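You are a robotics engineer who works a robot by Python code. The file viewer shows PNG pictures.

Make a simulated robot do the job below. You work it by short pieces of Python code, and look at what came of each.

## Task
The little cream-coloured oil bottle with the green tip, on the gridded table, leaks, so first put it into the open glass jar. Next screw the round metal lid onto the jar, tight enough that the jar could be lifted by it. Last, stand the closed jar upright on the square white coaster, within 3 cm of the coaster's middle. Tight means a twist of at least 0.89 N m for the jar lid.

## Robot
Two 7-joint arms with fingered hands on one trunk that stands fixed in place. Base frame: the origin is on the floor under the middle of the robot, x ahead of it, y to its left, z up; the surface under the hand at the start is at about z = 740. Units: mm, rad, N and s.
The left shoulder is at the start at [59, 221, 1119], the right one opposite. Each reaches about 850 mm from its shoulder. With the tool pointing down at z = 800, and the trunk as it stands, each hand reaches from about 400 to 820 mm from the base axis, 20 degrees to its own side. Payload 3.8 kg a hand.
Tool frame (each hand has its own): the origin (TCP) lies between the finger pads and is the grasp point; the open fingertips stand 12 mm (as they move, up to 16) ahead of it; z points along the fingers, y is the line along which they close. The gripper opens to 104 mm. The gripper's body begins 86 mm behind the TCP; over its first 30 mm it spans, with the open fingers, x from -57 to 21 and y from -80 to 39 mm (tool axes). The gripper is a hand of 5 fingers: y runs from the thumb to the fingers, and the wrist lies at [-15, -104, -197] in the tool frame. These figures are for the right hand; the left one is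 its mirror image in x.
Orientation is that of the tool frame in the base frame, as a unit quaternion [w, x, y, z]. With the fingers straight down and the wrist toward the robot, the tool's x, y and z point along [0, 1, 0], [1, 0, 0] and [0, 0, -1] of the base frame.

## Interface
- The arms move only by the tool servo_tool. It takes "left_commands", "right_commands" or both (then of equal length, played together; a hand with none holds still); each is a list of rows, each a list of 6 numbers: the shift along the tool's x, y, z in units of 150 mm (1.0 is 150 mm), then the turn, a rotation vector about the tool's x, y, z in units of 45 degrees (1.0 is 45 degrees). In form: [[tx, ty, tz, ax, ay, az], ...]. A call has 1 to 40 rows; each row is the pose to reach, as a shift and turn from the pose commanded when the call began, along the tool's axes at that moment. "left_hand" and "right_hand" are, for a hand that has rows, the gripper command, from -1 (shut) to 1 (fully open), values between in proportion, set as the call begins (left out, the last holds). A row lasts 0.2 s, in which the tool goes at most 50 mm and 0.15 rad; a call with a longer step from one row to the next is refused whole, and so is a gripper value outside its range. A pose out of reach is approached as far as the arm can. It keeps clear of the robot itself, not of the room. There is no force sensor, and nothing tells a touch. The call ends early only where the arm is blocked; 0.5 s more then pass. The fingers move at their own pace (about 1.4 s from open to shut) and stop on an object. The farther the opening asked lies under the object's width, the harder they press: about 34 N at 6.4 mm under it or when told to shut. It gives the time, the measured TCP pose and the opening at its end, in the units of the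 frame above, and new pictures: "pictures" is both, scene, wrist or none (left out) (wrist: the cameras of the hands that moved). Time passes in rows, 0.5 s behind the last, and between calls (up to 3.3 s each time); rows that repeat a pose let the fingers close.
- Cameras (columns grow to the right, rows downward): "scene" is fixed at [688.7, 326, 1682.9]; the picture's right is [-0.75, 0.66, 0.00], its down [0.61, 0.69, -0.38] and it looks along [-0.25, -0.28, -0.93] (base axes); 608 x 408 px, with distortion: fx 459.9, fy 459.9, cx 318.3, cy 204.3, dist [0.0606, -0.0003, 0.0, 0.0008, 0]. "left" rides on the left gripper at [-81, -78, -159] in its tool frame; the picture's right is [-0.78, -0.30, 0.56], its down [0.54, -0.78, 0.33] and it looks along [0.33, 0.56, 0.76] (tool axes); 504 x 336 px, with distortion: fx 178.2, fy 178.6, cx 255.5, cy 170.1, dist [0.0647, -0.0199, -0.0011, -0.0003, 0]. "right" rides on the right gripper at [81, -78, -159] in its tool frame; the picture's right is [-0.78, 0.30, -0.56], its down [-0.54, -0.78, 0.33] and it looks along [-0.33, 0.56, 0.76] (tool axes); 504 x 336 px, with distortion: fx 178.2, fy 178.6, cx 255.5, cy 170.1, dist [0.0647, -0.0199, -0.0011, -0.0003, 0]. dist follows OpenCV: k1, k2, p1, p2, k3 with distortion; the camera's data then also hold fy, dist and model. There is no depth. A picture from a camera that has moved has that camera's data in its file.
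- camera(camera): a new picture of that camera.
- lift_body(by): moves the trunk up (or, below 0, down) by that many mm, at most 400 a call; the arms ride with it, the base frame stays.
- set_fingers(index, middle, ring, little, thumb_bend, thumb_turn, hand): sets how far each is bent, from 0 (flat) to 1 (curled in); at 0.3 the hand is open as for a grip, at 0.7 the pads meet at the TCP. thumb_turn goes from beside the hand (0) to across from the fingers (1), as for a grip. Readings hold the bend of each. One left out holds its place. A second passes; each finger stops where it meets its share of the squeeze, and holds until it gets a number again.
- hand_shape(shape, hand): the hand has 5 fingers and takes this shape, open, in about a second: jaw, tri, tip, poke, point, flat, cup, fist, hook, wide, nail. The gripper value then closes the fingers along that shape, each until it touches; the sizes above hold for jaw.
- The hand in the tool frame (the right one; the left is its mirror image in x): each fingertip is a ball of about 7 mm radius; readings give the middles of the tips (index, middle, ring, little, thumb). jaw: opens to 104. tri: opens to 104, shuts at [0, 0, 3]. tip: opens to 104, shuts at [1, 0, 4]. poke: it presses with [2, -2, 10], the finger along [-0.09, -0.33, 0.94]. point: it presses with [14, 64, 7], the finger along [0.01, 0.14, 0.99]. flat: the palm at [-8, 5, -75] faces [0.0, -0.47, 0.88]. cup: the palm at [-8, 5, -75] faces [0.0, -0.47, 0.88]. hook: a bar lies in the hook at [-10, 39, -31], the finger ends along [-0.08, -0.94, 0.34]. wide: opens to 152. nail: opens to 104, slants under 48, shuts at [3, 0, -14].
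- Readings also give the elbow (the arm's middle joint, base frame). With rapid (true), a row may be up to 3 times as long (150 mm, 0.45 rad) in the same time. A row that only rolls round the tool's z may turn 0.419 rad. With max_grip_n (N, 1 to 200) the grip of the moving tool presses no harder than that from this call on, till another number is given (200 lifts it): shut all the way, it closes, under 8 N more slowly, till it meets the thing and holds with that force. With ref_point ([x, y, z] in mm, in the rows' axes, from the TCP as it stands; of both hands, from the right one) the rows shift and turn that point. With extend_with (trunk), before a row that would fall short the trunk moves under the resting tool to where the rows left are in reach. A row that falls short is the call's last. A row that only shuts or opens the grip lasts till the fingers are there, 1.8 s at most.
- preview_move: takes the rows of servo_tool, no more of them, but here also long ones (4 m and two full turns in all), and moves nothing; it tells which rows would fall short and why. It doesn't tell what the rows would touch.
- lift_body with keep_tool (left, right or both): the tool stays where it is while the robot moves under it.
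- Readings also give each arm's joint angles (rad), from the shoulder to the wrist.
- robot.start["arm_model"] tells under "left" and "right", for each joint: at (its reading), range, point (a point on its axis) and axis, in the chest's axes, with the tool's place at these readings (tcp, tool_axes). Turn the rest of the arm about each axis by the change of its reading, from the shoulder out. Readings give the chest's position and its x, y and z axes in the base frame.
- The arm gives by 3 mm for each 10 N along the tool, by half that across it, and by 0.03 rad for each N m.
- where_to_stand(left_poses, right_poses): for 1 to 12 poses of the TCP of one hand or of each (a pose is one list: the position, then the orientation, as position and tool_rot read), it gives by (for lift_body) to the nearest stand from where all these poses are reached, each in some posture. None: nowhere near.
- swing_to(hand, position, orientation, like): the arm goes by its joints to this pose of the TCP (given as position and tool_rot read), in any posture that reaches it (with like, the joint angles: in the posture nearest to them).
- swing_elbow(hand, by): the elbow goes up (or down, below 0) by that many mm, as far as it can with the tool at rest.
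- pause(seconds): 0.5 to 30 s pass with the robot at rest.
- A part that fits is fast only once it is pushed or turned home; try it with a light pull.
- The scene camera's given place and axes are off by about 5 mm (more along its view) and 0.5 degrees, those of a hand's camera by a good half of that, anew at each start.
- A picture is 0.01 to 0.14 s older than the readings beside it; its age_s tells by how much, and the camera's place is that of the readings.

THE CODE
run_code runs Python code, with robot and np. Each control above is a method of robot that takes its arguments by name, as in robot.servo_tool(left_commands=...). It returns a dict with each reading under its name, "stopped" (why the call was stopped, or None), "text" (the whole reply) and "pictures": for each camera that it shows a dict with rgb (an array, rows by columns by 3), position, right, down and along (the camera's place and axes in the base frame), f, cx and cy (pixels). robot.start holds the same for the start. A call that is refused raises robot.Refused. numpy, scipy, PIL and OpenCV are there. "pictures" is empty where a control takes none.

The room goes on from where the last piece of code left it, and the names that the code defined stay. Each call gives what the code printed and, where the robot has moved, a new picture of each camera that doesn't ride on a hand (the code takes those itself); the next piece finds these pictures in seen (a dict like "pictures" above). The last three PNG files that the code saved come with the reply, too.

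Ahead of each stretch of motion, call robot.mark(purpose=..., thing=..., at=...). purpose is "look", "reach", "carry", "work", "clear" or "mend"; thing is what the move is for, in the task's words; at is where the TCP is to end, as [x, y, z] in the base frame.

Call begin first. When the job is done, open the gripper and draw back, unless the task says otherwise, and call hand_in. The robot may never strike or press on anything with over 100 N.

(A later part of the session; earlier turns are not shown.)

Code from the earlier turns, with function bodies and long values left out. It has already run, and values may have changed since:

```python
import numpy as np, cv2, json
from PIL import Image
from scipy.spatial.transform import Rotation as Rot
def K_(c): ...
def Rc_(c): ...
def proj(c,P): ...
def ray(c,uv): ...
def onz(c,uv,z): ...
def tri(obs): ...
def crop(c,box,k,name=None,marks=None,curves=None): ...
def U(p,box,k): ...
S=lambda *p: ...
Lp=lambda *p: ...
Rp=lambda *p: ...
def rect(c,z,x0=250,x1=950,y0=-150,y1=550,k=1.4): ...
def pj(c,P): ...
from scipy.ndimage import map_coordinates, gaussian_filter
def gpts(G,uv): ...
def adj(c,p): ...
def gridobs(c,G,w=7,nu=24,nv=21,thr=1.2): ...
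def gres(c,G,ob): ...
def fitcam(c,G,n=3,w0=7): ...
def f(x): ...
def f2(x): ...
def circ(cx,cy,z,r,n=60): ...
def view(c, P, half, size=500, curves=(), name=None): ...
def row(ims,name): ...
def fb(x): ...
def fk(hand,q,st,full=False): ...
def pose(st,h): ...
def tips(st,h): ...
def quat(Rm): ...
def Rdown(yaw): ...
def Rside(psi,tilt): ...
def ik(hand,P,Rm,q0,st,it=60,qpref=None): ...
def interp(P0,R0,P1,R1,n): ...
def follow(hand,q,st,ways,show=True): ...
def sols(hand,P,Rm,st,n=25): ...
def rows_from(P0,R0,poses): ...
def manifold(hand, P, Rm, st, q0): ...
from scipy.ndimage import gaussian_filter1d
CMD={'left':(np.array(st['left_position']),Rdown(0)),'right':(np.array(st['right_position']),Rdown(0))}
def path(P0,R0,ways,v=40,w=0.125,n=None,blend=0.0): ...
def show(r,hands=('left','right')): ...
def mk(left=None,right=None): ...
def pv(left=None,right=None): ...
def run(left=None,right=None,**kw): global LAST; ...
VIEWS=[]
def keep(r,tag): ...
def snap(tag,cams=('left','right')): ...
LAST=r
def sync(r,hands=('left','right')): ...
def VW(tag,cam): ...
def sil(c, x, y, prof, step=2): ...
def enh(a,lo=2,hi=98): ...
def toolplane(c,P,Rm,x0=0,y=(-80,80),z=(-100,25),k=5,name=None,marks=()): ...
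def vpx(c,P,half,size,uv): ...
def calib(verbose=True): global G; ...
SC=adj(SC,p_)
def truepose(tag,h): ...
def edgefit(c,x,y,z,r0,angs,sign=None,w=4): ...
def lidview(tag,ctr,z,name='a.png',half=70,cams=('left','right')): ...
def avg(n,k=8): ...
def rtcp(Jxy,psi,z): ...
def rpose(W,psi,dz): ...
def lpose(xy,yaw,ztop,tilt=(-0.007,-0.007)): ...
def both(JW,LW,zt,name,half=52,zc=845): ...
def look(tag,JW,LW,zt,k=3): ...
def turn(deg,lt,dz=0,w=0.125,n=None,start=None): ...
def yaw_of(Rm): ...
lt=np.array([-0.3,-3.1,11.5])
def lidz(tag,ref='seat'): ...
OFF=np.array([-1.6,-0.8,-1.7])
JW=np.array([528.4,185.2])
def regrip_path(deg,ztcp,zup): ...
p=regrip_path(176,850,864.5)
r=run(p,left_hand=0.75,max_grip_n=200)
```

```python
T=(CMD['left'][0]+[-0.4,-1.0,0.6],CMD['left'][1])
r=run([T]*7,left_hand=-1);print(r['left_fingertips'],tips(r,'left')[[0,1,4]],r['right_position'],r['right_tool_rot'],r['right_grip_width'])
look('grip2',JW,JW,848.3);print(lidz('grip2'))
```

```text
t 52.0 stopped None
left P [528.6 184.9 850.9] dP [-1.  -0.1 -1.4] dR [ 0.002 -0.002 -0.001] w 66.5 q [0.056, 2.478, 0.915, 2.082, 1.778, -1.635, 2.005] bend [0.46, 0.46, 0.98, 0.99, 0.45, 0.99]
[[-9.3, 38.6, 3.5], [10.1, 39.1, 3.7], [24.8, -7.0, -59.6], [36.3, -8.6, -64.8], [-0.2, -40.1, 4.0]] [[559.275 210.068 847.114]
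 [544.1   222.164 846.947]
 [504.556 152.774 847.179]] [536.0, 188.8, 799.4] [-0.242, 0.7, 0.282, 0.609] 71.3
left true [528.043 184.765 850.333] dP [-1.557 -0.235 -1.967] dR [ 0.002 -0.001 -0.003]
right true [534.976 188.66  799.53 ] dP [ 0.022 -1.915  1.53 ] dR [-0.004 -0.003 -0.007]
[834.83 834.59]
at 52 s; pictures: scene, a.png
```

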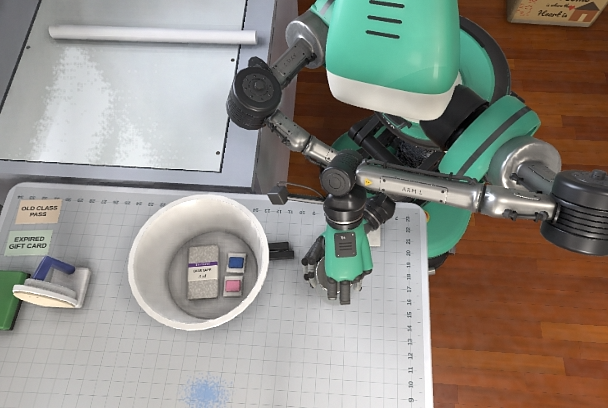

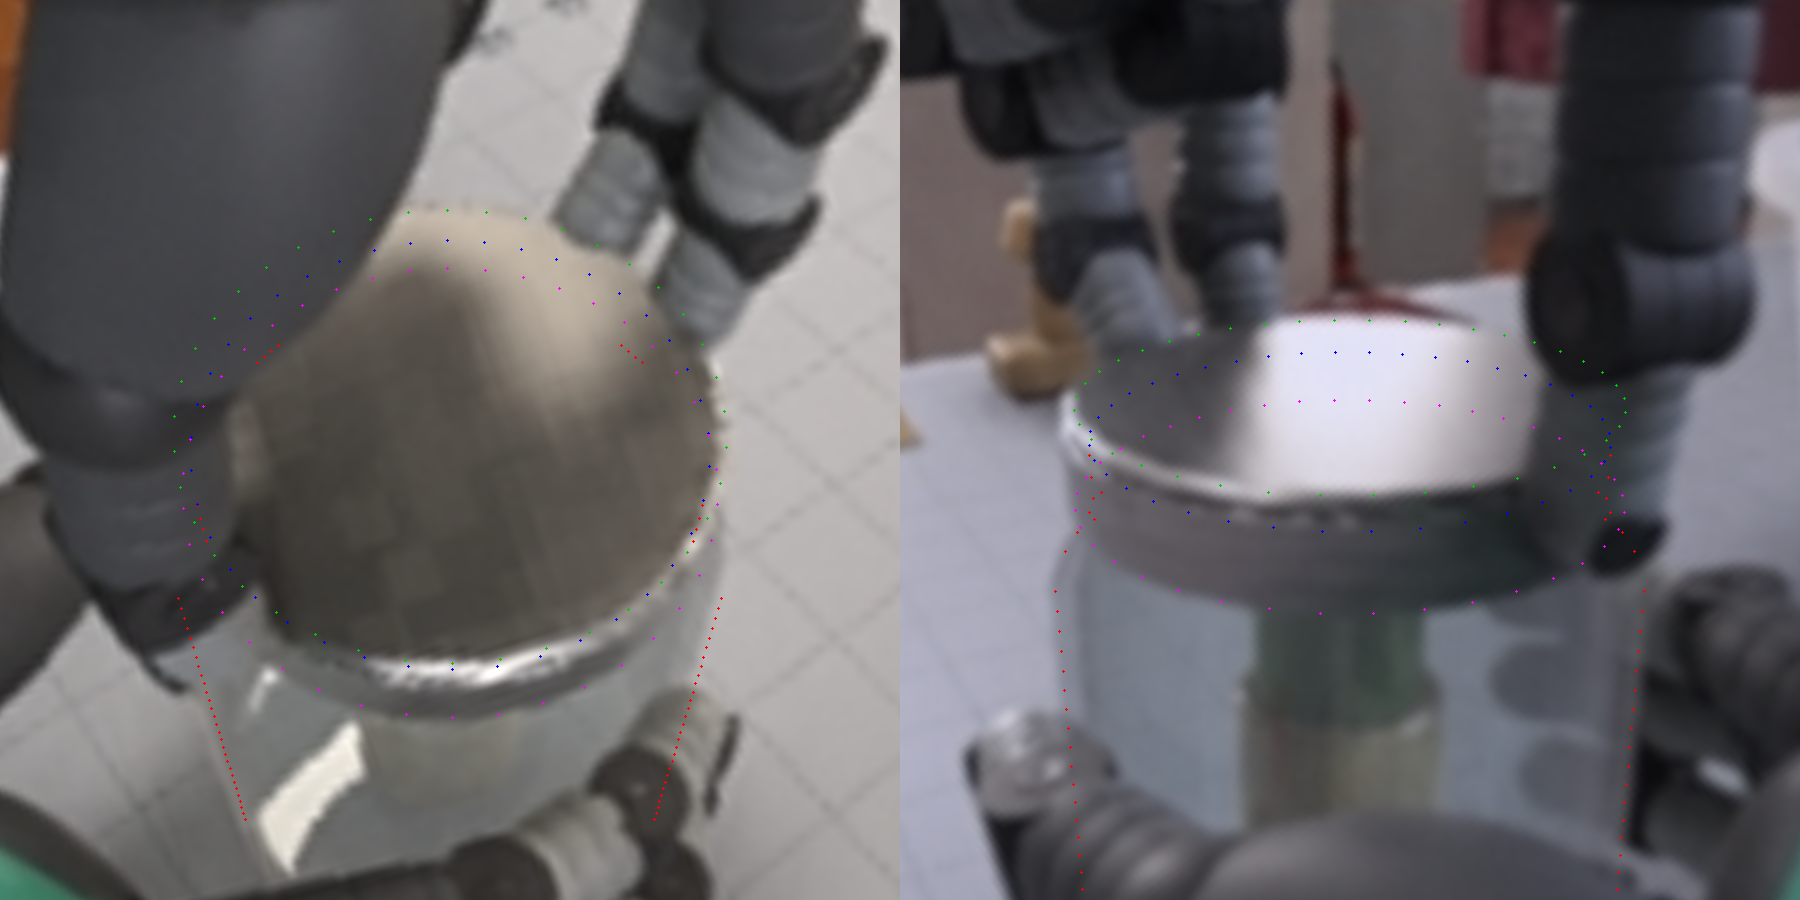

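```python
lt=np.array([0,0,3.5])
R_r0=pose(r,'right')[1];total=178.
robot.mark(purpose='work',thing='jar lid',at=[528.4,185.2,849])
def stroke(deg,dz,w=0.125,n=None):
    global total
    r=robot.servo_tool(**mk(p:=turn(-deg,lt,dz=dz,w=w,n=n)));CMD['left']=p[-1];total+=deg
    globals()['LAST']=r
    dl=Rot.from_matrix(pose(r,'left')[1]@CMD['left'][1].T).as_rotvec();dr=Rot.from_matrix(pose(r,'right')[1]@R_r0.T).as_rotvec()
    print('total',total,'yaw',round(yaw_of(CMD['left'][1]),1),'dl',dl.round(4),'dr',dr.round(4),'dP',(np.array(r['left_position'])-CMD['left'][0]).round(1),'Pr',r['right_position'],'w',r['left_grip_width'],r['right_grip_width'],r['stopped'])
    print('   ',[r['left_fingertips'][i] for i in(0,1,4)],[r['right_fingertips'][i] for i in(0,1,4)])
    return dl[2],dr[2]
a,b=stroke(80,-0.6)
look('t3',JW,JW,847.5);print(lidz('t3'))
```

```text
total 258.0 yaw -27.0 dl [-0.    -0.001  0.009] dr [ 0.001  0.001 -0.008] dP [-0.3 -0.4 -0.4] Pr [536.3, 188.0, 799.4] w 59.4 71.6 None
    [[-8.3, 37.7, 3.8], [10.1, 37.3, 3.7], [-3.8, -41.5, 3.7]] [[6.2, 36.9, 4.1], [-10.1, 37.7, 5.0], [-0.6, -45.7, 4.5]]
left true [529.994 184.726 851.619] dP [ 0.394 -0.232 -0.081] dR [-0.    -0.001  0.008]
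right true [536.406 188.269 800.347] dP [ 1.451 -2.306  2.347] dR [-0.004 -0.002 -0.015]
[833.73 833.04]
at 55 s; pictures: scene, a.png
```

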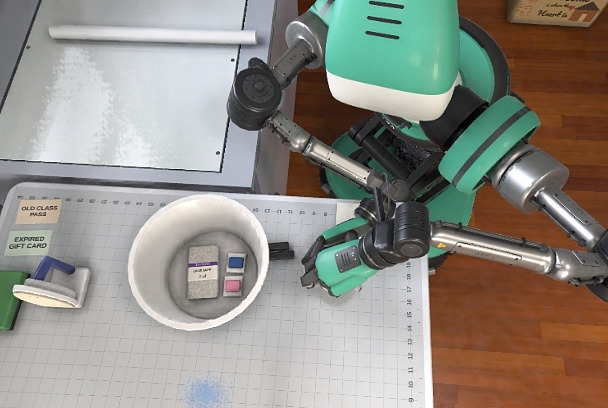

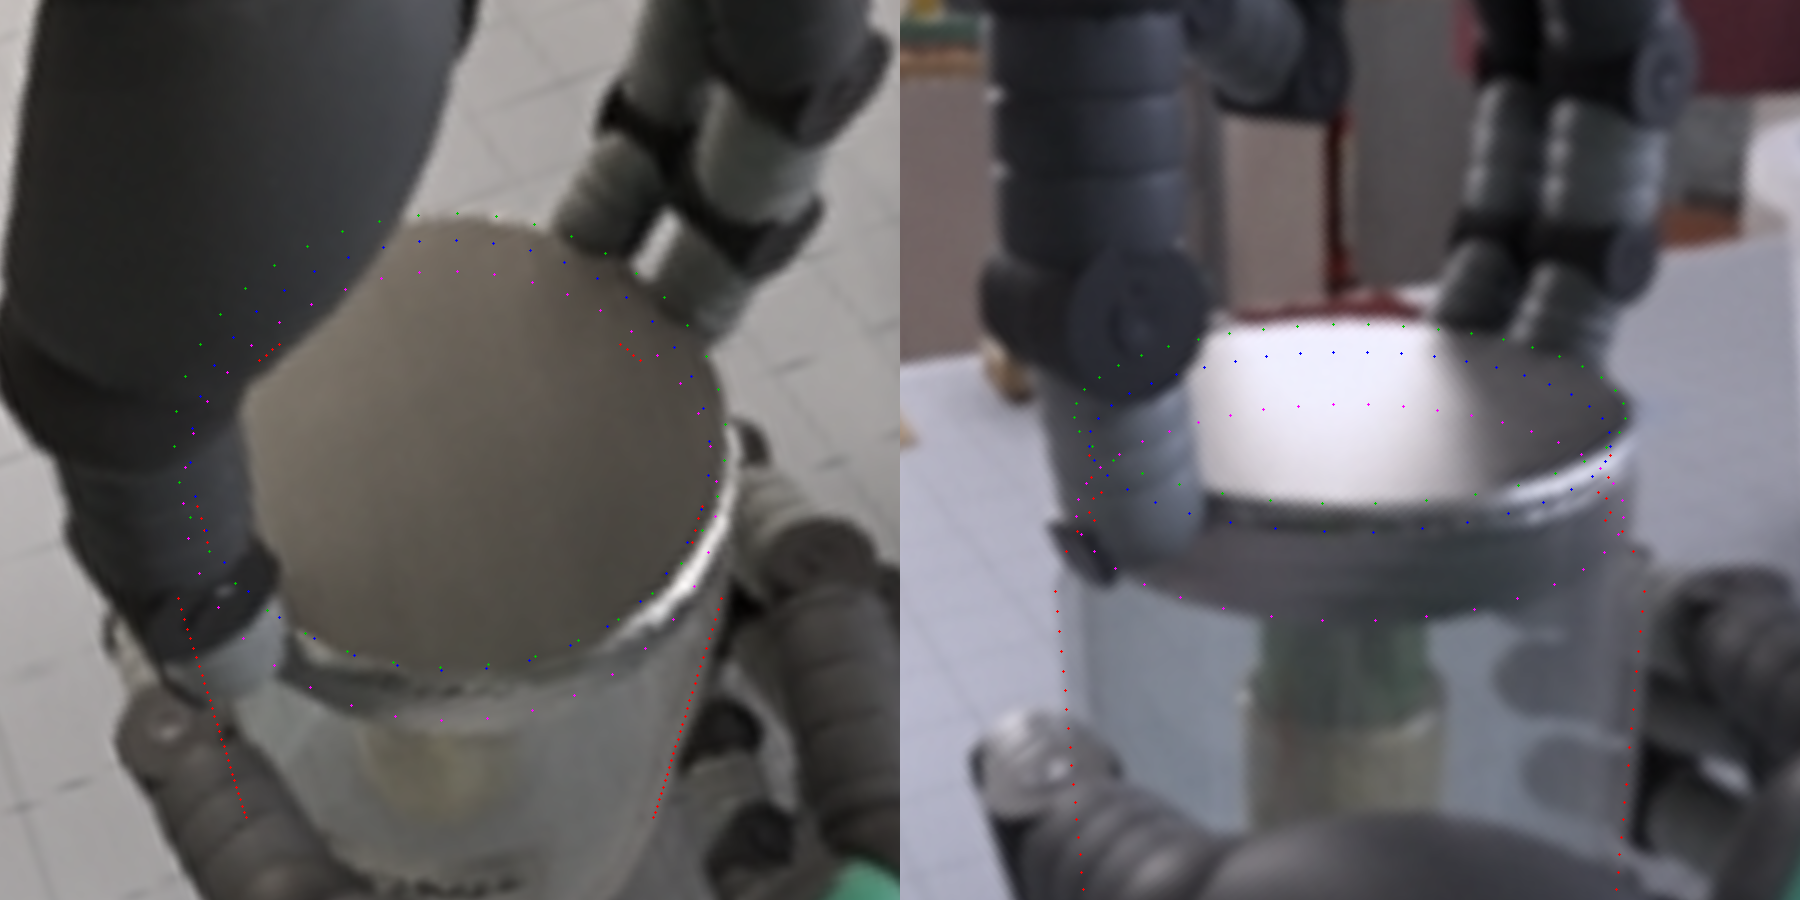

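```python
a,b=stroke(14,-0.1,w=0.1)
look('t4',JW,JW,847.3);print(lidz('t4'),LAST['left_bend'],LAST['right_bend'])
```

```text
total 272.0 yaw -41.0 dl [-0.001 -0.001  0.023] dr [-0.002  0.003 -0.026] dP [ 0.2 -0.6 -0.4] Pr [536.6, 187.6, 799.2] w 56.4 71.3 None
    [[-6.9, 37.6, 3.8], [10.0, 38.0, 3.5], [-4.4, -41.4, 2.8]] [[6.2, 36.9, 4.1], [-10.1, 37.7, 5.0], [1.5, -45.5, 4.0]]
left true [530.48  184.979 852.358] dP [0.886 0.027 0.758] dR [0.001 0.001 0.025]
right true [536.621 186.649 800.261] dP [ 1.667 -3.926  2.261] dR [-0.005  0.002 -0.034]
[833.63 832.96] [0.46, 0.47, 1.0, 1.0, 0.51, 0.97] [0.47, 0.46, 0.45, 0.48, 0.38, 0.99]
at 57 s; pictures: scene, a.png
```

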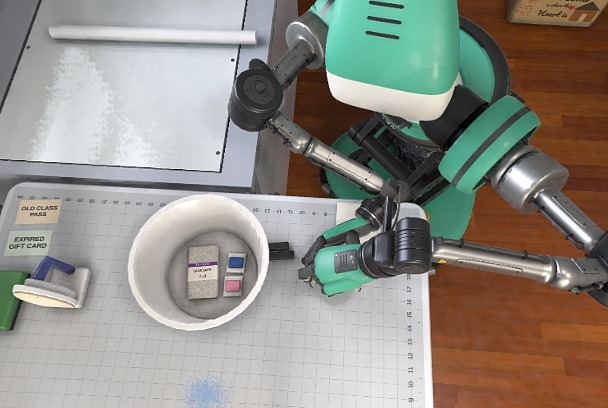

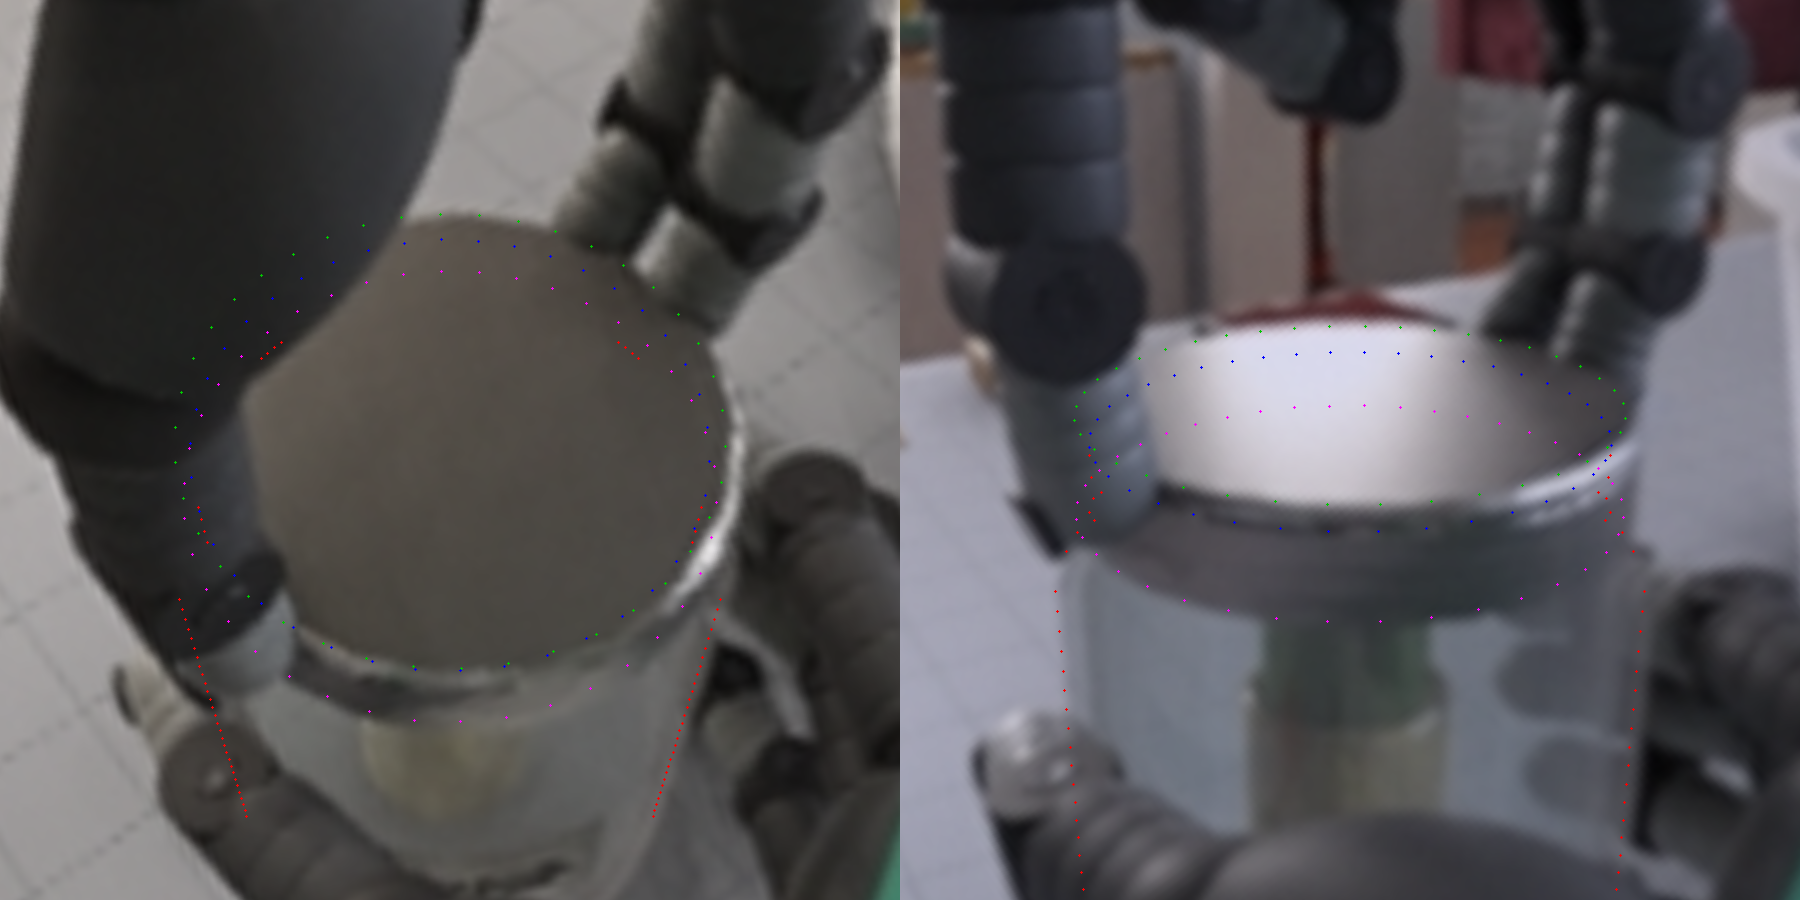

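```python
a,b=stroke(13,-0.2,w=0.1)
look('t5',JW,JW,847.2);print(lidz('t5'),LAST['left_bend'],LAST['right_bend'])
# has the jar turned in the right hand? compare its label in the left camera's views
def unwrap(c,z=(745,815)):
    an=np.radians(np.arange(120,330,.25));zs=np.arange(z[1],z[0],-.25);A,Z=np.meshgrid(an,zs)
    uv=pj(c,np.c_[JW[0]+39.7*np.cos(A.ravel()),JW[1]+39.7*np.sin(A.ravel()),Z.ravel()]).astype(np.float32)
    return cv2.remap(c['rgb'],uv[:,0].reshape(A.shape),uv[:,1].reshape(A.shape),cv2.INTER_CUBIC)
Image.fromarray(np.vstack([enh(unwrap(VW(t,'left'))) for t in('t1','t3','t4','t5')])).save('b.png')
```

```text
total 285.0 yaw -54.0 dl [0.    0.001 0.034] dr [-0.005 -0.002 -0.04 ] dP [ 0.  -1.7  0.7] Pr [536.2, 186.8, 798.6] w 56.1 71.3 None
    [[-6.9, 37.6, 3.8], [8.3, 37.7, 4.7], [-3.9, -41.7, 3.5]] [[6.2, 36.9, 4.1], [-10.1, 37.7, 5.0], [1.5, -45.5, 4.0]]
left true [530.245 183.384 851.97 ] dP [ 0.658 -1.564  0.57 ] dR [-0.     0.002  0.037]
right true [535.72  186.422 798.412] dP [ 0.766 -4.153  0.412] dR [-0.009 -0.005 -0.047]
[833.66 833.08] [0.46, 0.47, 1.0, 1.0, 0.51, 0.98] [0.47, 0.46, 0.45, 0.48, 0.38, 0.99]
at 58 s; pictures: scene, a.png, b.png
```

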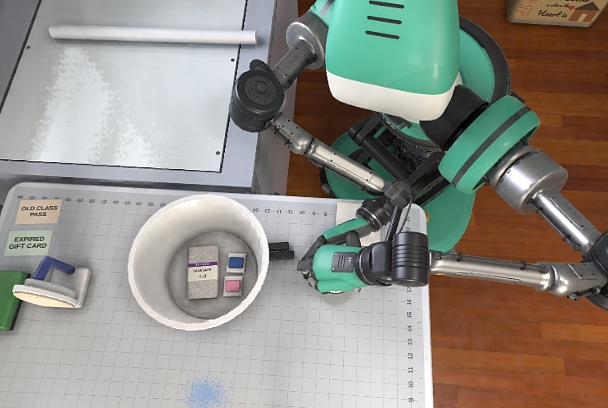

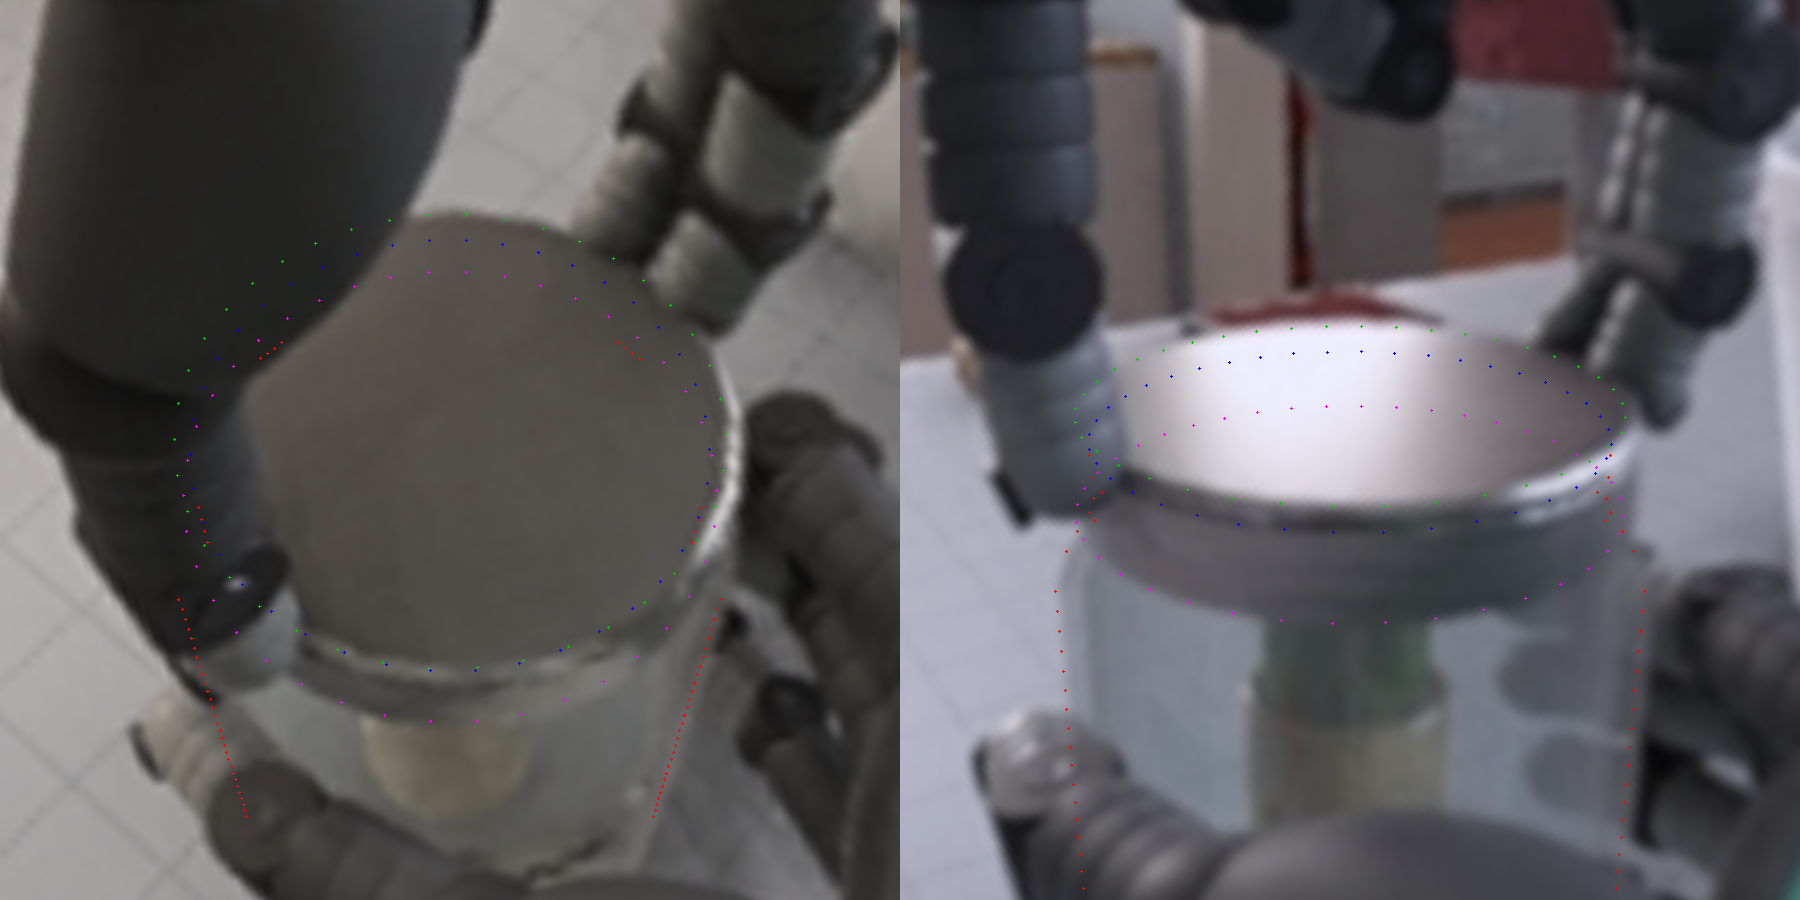

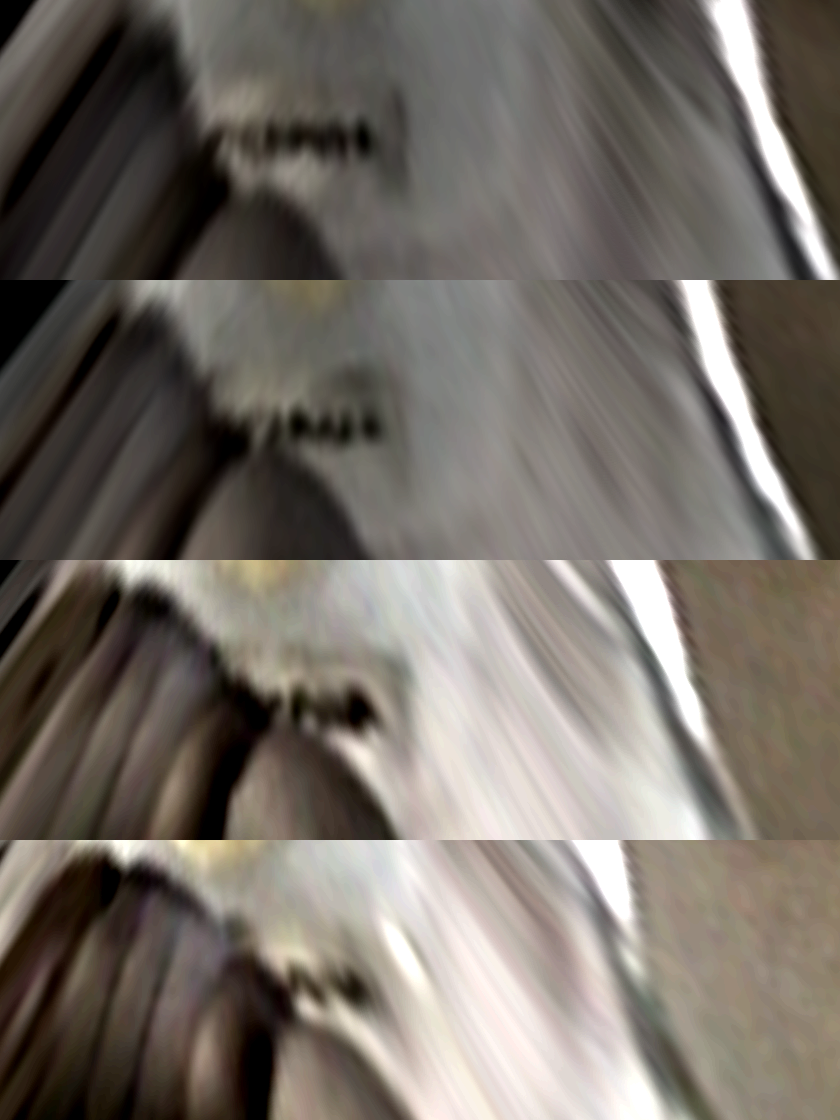

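```python
a,b=stroke(7,-0.1,w=0.08)
look('t6',JW,JW,847.2);print(lidz('t6'),LAST['left_bend'],LAST['right_bend'])
print(LAST['text'])
co=np.array([onz(SC,U(p_,(240,180),5),743)[0] for p_ in [(487,113),(705,123),(700,330),(476,318)]]);CO=co.mean(0);print(co,CO)
```

```text
total 292.0 yaw -61.0 dl [-0.002  0.001  0.025] dr [-0.004  0.003 -0.037] dP [-3.4 -2.9  0.5] Pr [537.3, 188.2, 798.8] w 53.4 71.3 None
    [[-10.0, 36.2, 4.0], [8.3, 37.7, 4.7], [-3.6, -40.5, 2.4]] [[7.2, 37.3, 4.2], [-11.0, 38.2, 4.0], [1.5, -45.5, 4.0]]
left true [526.888 183.833 851.751] dP [-2.696 -1.114  0.451] dR [-0.002  0.001  0.026]
right true [537.186 188.792 799.392] dP [ 2.232 -1.783  1.392] dR [-0.009  0.001 -0.045]
[834.37 833.85] [0.47, 0.46, 1.0, 1.0, 0.52, 0.99] [0.47, 0.46, 0.45, 0.48, 0.38, 0.98]
time_s: 59.4
left_position: [526.2, 182.0, 851.8]
left_tool_rot: [-0.004, 0.965, 0.262, -0.001]
left_grip_width: 53.4
left_shape: tri
left_bend: [0.47, 0.46, 1.0, 1.0, 0.52, 0.99]
left_fingertips: [[-10.0, 36.2, 4.0], [8.3, 37.7, 4.7], [25.2, -3.7, -66.6], [36.6, -5.9, -69.8], [-3.6, -40.5, 2.4]]
left_joint angles: [-0.133, 1.953, 1.044, 2.005, 2.18, -1.138, -0.295]
left_elbow: [240.5, 484.5, 980.9]
right_position: [537.3, 188.2, 798.8]
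right_tool_rot: [-0.23, 0.707, 0.27, 0.612]
right_grip_width: 71.3
right_shape: jaw
right_bend: [0.47, 0.46, 0.45, 0.48, 0.38, 0.98]
right_fingertips: [[7.2, 37.3, 4.2], [-11.0, 38.2, 4.0], [-26.8, 40.5, -0.4], [-42.7, 38.0, -11.8], [1.5, -45.5, 4.0]]
right_joint angles: [2.248, -0.131, -1.857, 1.929, -2.848, 1.887, 0.311]
right_elbow: [430.4, -155.0, 921.0]
left joints allow a turn about the tool's z of: [1.92, -2.443]
trunk travel left (down, up): [-10.0, 446.0]
chest position: [112.1, 0.7, 901.4]
chest axes: [[0.8703, 0.0002, -0.4924], [-0.0001, 1.0, 0.0002], [0.4924, -0.0002, 0.8703]]
[[402.154  54.969 743.   ]
 [334.436 121.42  743.   ]
 [401.912 187.108 743.   ]
 [468.698 120.947 743.   ]] [401.8   121.111 743.   ]
at 59 s; pictures: scene, a.png
```

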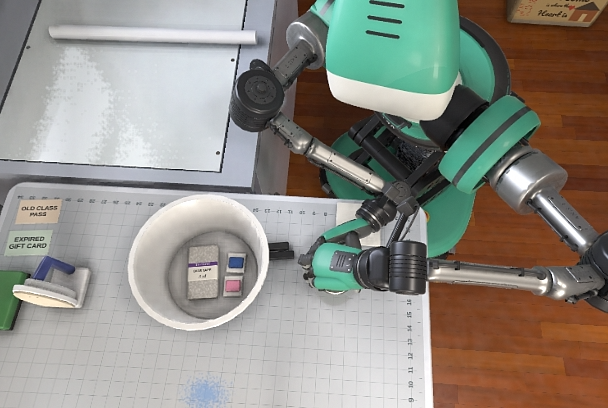

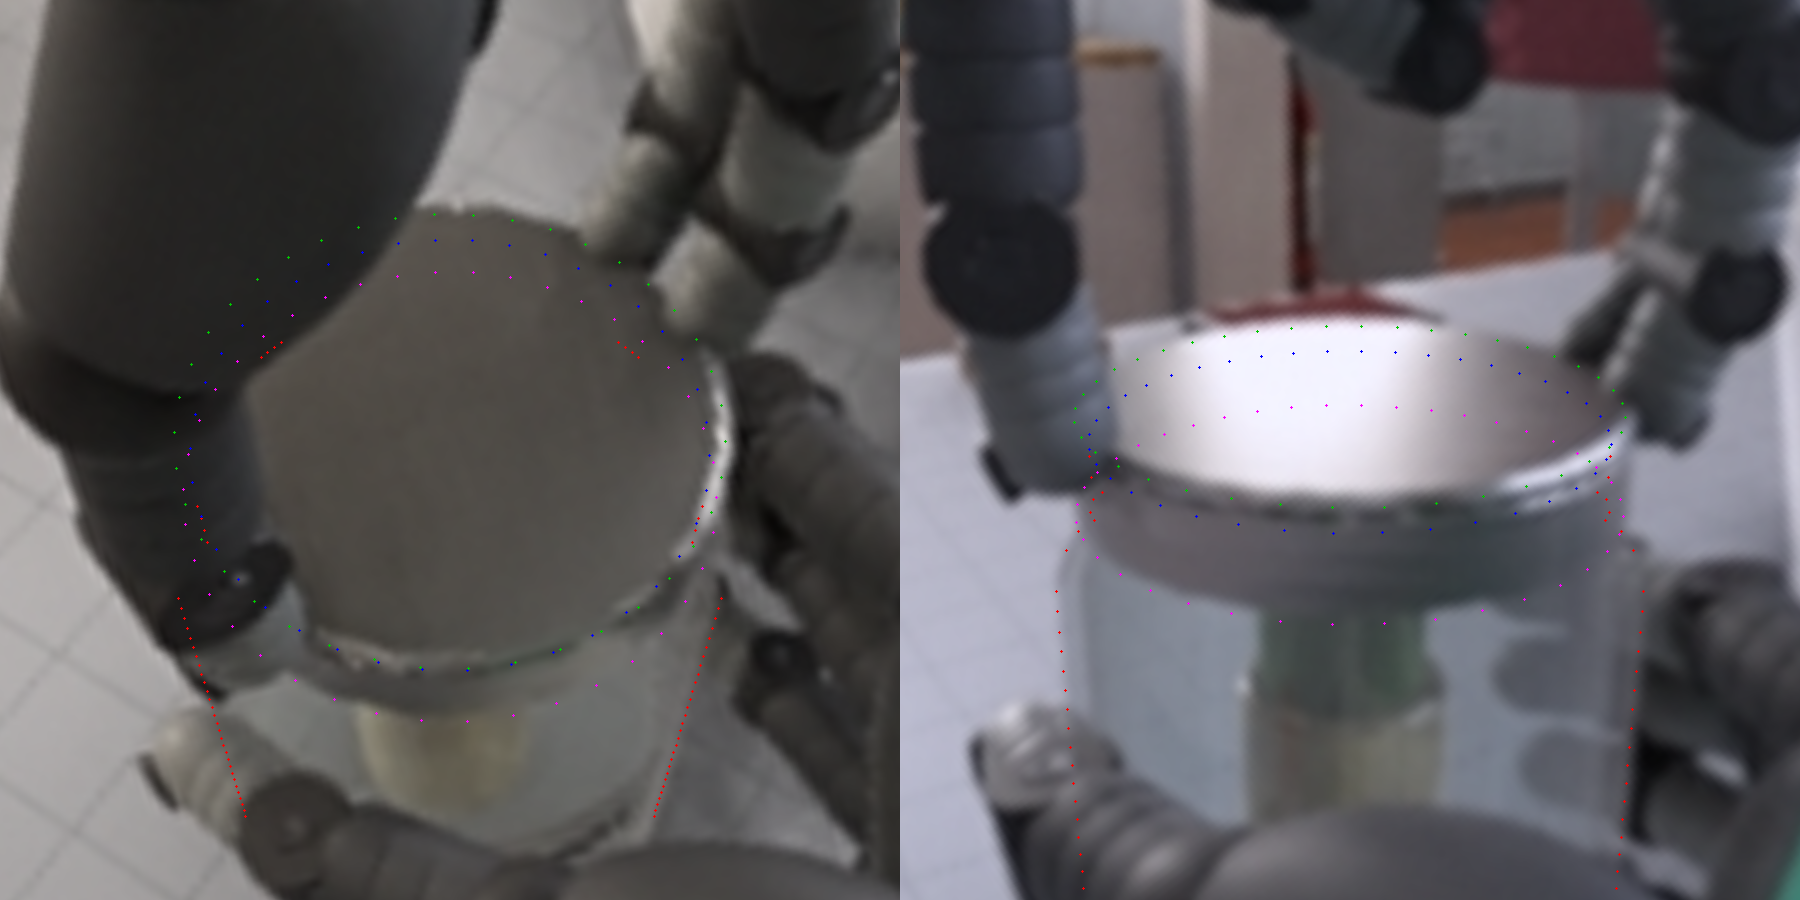

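```python
jt=pose(r if False else [v for v in VIEWS if v['tag']=='grip2'][-1]['st'],'right')
jt=jt[1].T@(np.r_[JW,jt[0][2]]-jt[0]);print('jar axis in right tool',jt)
Z0=CMD['right'][0][2];OFFR=np.array([0.9,-1.8,0])
def rpose(W,psi,dz):
    Rm=Rside(psi,8);return np.r_[W[:2],Z0+dz]-Rm@jt-OFFR,Rm
print(rpose(JW,44,0)[0],CMD['right'][0])
P0,R0=CMD['left']
pl=path(P0,R0,[(P0+[0,0,45],R0),(np.array([545,330,940.]),Rdown(-30))],v=35,blend=.5)
for psi in(44,52,60,70):
    print('psi',psi)
    pr=path(*CMD['right'],[rpose(JW,44,15),rpose(CO,psi,15),rpose(CO,psi,4)],v=18,blend=.4)
    pv(pl+[pl[-1]]*len(pr),[CMD['right']]*len(pl)+pr)
    print(robot.where_to_stand(right_poses=[list(map(float,pr[-1][0]))+quat(pr[-1][1])])['text'])
```

```text
jar axis in right tool [-1.107 -2.641 -7.907]
[535.078 190.646 797.996] [534.954 190.575 798.   ]
psi 44
right hand would fall short: row 16, 17, 18, 19, 20 (row 16: the arm would meet the robot's body; short by 8.0 mm and 0.0 rad; the last pose is in reach with the trunk moved by 100.0 mm; with extend_with the robot looks for a place from which the rows are in reach)
left fingertips at the last pose, as now bent (base frame): [[571.0, 303.0, 934.0], [582.0, 317.0, 934.0], [553.0, 353.0, 1004.0], [558.0, 365.0, 1008.0], [507.0, 347.0, 935.0]]
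right fingertips at the last pose, as now bent (base frame): [[438.0, 103.0, 809.0], [437.0, 100.0, 791.0], [434.0, 95.0, 776.0], [422.0, 86.0, 762.0], [380.0, 162.0, 803.0]]
by: 100.0
psi 52
right hand would fall short: row 17, 18, 19, 20 (row 17: the arm would meet the robot's body; short by 19.0 mm and 0.017 rad; the last pose is in reach with the trunk moved by 100.0 mm; with extend_with the robot looks for a place from which the rows are in reach)
left fingertips at the last pose, as now bent (base frame): [[571.0, 303.0, 934.0], [582.0, 317.0, 934.0], [553.0, 353.0, 1004.0], [558.0, 365.0, 1008.0], [507.0, 347.0, 935.0]]
right fingertips at the last pose, as now bent (base frame): [[440.0, 108.0, 809.0], [440.0, 106.0, 791.0], [437.0, 99.0, 776.0], [427.0, 90.0, 762.0], [375.0, 159.0, 803.0]]
by: 100.0
psi 60
right hand would fall short: row 17, 18, 19, 20 (row 17: the arm would meet the robot's body; short by 7.0 mm and 0.017 rad; the last pose is in reach with the trunk moved by 50.0 mm; with extend_with the robot looks for a place from which the rows are in reach)
left fingertips at the last pose, as now bent (base frame): [[571.0, 303.0, 934.0], [582.0, 317.0, 934.0], [553.0, 353.0, 1004.0], [558.0, 365.0, 1008.0], [507.0, 347.0, 935.0]]
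right fingertips at the last pose, as now bent (base frame): [[442.0, 114.0, 809.0], [441.0, 111.0, 791.0], [440.0, 105.0, 776.0], [431.0, 94.0, 762.0], [370.0, 155.0, 803.0]]
by: 100.0
psi 70
right hand would fall short: row 17, 18, 19, 20 (row 17: joint 4, 5 at its end (1 is at the shoulder); short by 3.0 mm and 0.0 rad; the last pose is in reach with the trunk moved by 50.0 mm; with extend_with the robot looks for a place from which the rows are in reach)
left fingertips at the last pose, as now bent (base frame): [[571.0, 303.0, 934.0], [582.0, 317.0, 934.0], [553.0, 353.0, 1004.0], [558.0, 365.0, 1008.0], [507.0, 347.0, 935.0]]
right fingertips at the last pose, as now bent (base frame): [[443.0, 121.0, 809.0], [443.0, 118.0, 791.0], [443.0, 112.0, 776.0], [436.0, 99.0, 762.0], [365.0, 149.0, 803.0]]
by: 100.0
at 59 s; pictures: scene
```

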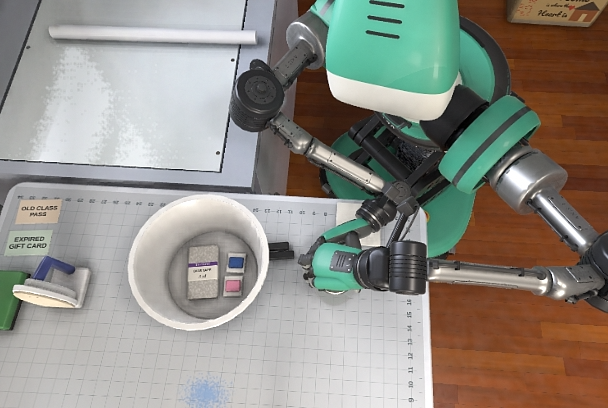

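```python
P0,R0=CMD['left']
pl=[(P0,R0),(P0+[0,0,1],R0)]+path(P0+[0,0,1],R0,[(P0+[0,0,45],R0),(np.array([545,310,925.]),Rdown(-40))],v=32,blend=.5)
robot.mark(purpose='clear',thing='jar lid',at=[545,310,925])
r=run(pl,left_hand=0.8);print(r['right_position'],Rot.from_matrix(pose(r,'right')[1]@R_r0.T).as_rotvec())
look('free',JW,JW,847.2);print(lidz('free'))
row([crop(VW(t,'right'),(175,135,285,245),7) for t in('regrip','free')],'b.png')
for up in(80,110,140):
    f_=(190-up)/190;s2=dict(LAST);an=np.radians(9.9+19.4*f_)
    s2['chest position']=[20.6+91.8*f_,0,1126.5-223*f_];s2['chest axes']=[[np.cos(an),0,-np.sin(an)],[0,1,0],[np.sin(an),0,np.cos(an)]]
    for W_,psi,dz in((JW,44,0),(CO,44,4),(CO,52,4),(CO,60,4),(CO,52,110)):
        o=manifold('right',*rpose(W_,psi,dz),s2,LAST['right_joint angles']);o=[k for k in o if k[1][4]<0 and k[1][5]>0 and k[2][2]>850]
        print(up,np.round(W_[:2]),psi,dz,round(o[0][0],2),o[0][1].round(2),o[0][2].round())
```

```text
t 62.9 stopped None
left P [546.  308.1 924.5] dP [ 1.  -1.9 -0.5] dR [-0.006 -0.005 -0.006] w 95.0 q [0.038, 1.826, 1.042, 1.778, 2.08, -1.4, -0.199] bend [0.34, 0.34, 0.95, 0.96, 0.33, 0.98]
[535.3, 189.5, 798.8] [0.001 0.001 0.001]
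left true [545.758 309.039 923.277] dP [ 0.758 -0.961 -1.723] dR [-0.007 -0.005 -0.006]
right true [534.811 188.698 797.992] dP [-0.144 -1.877 -0.008] dR [-0.003 -0.003 -0.006]
[833.46 832.99]
80 [528. 185.] 44 0 0.08 [ 2.15 -0.29 -2.21  1.75 -2.78  1.68  0.66] [ 382. -115. 1023.]
80 [402. 121.] 44 4 -0.02 [ 2.32 -0.42 -2.2   2.17 -2.52  2.    0.98] [ 356.  -80. 1062.]
80 [402. 121.] 52 4 0.05 [ 2.33 -0.35 -2.26  2.25 -2.7   1.93  0.95] [ 364. -100. 1068.]
80 [402. 121.] 60 4 0.05 [ 2.44 -0.35 -2.32  2.31 -2.81  1.81  1.02] [ 355. -101. 1093.]
80 [402. 121.] 52 110 0.11 [ 2.81 -0.22 -1.99  2.4  -2.38  1.7   0.95] [ 300. -130. 1188.]
110 [528. 185.] 44 0 0.06 [ 2.03 -0.34 -2.3   1.65 -2.81  1.63  0.72] [ 365. -103. 1040.]
110 [402. 121.] 44 4 0.0 [ 2.11 -0.4  -2.31  2.08 -2.67  2.01  0.95] [ 355.  -87. 1058.]
110 [402. 121.] 52 4 0.03 [ 2.17 -0.37 -2.36  2.16 -2.79  1.92  0.96] [ 358.  -97. 1074.]
110 [402. 121.] 60 4 -0.02 [ 2.31 -0.42 -2.44  2.21 -2.84  1.8   1.09] [ 342.  -84. 1105.]
110 [402. 121.] 52 110 0.17 [ 2.52 -0.22 -2.1   2.35 -2.57  1.8   0.89] [ 331. -132. 1174.]
140 [528. 185.] 44 0 0.01 [ 1.9  -0.39 -2.4   1.53 -2.82  1.57  0.77] [ 347.  -92. 1054.]
140 [402. 121.] 44 4 0.02 [ 1.91 -0.37 -2.39  1.98 -2.81  1.99  0.9 ] [ 349.  -98. 1055.]
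140 [402. 121.] 52 4 -0.01 [ 2.   -0.38 -2.46  2.05 -2.87  1.89  0.97] [ 348.  -96. 1080.]
140 [402. 121.] 60 4 -0.05 [ 2.12 -0.44 -2.55  2.1  -2.92  1.78  1.1 ] [ 336.  -81. 1108.]
140 [402. 121.] 52 110 0.14 [ 2.3  -0.23 -2.21  2.27 -2.72  1.84  0.87] [ 340. -133. 1169.]
at 63 s; pictures: scene, a.png, b.png
```

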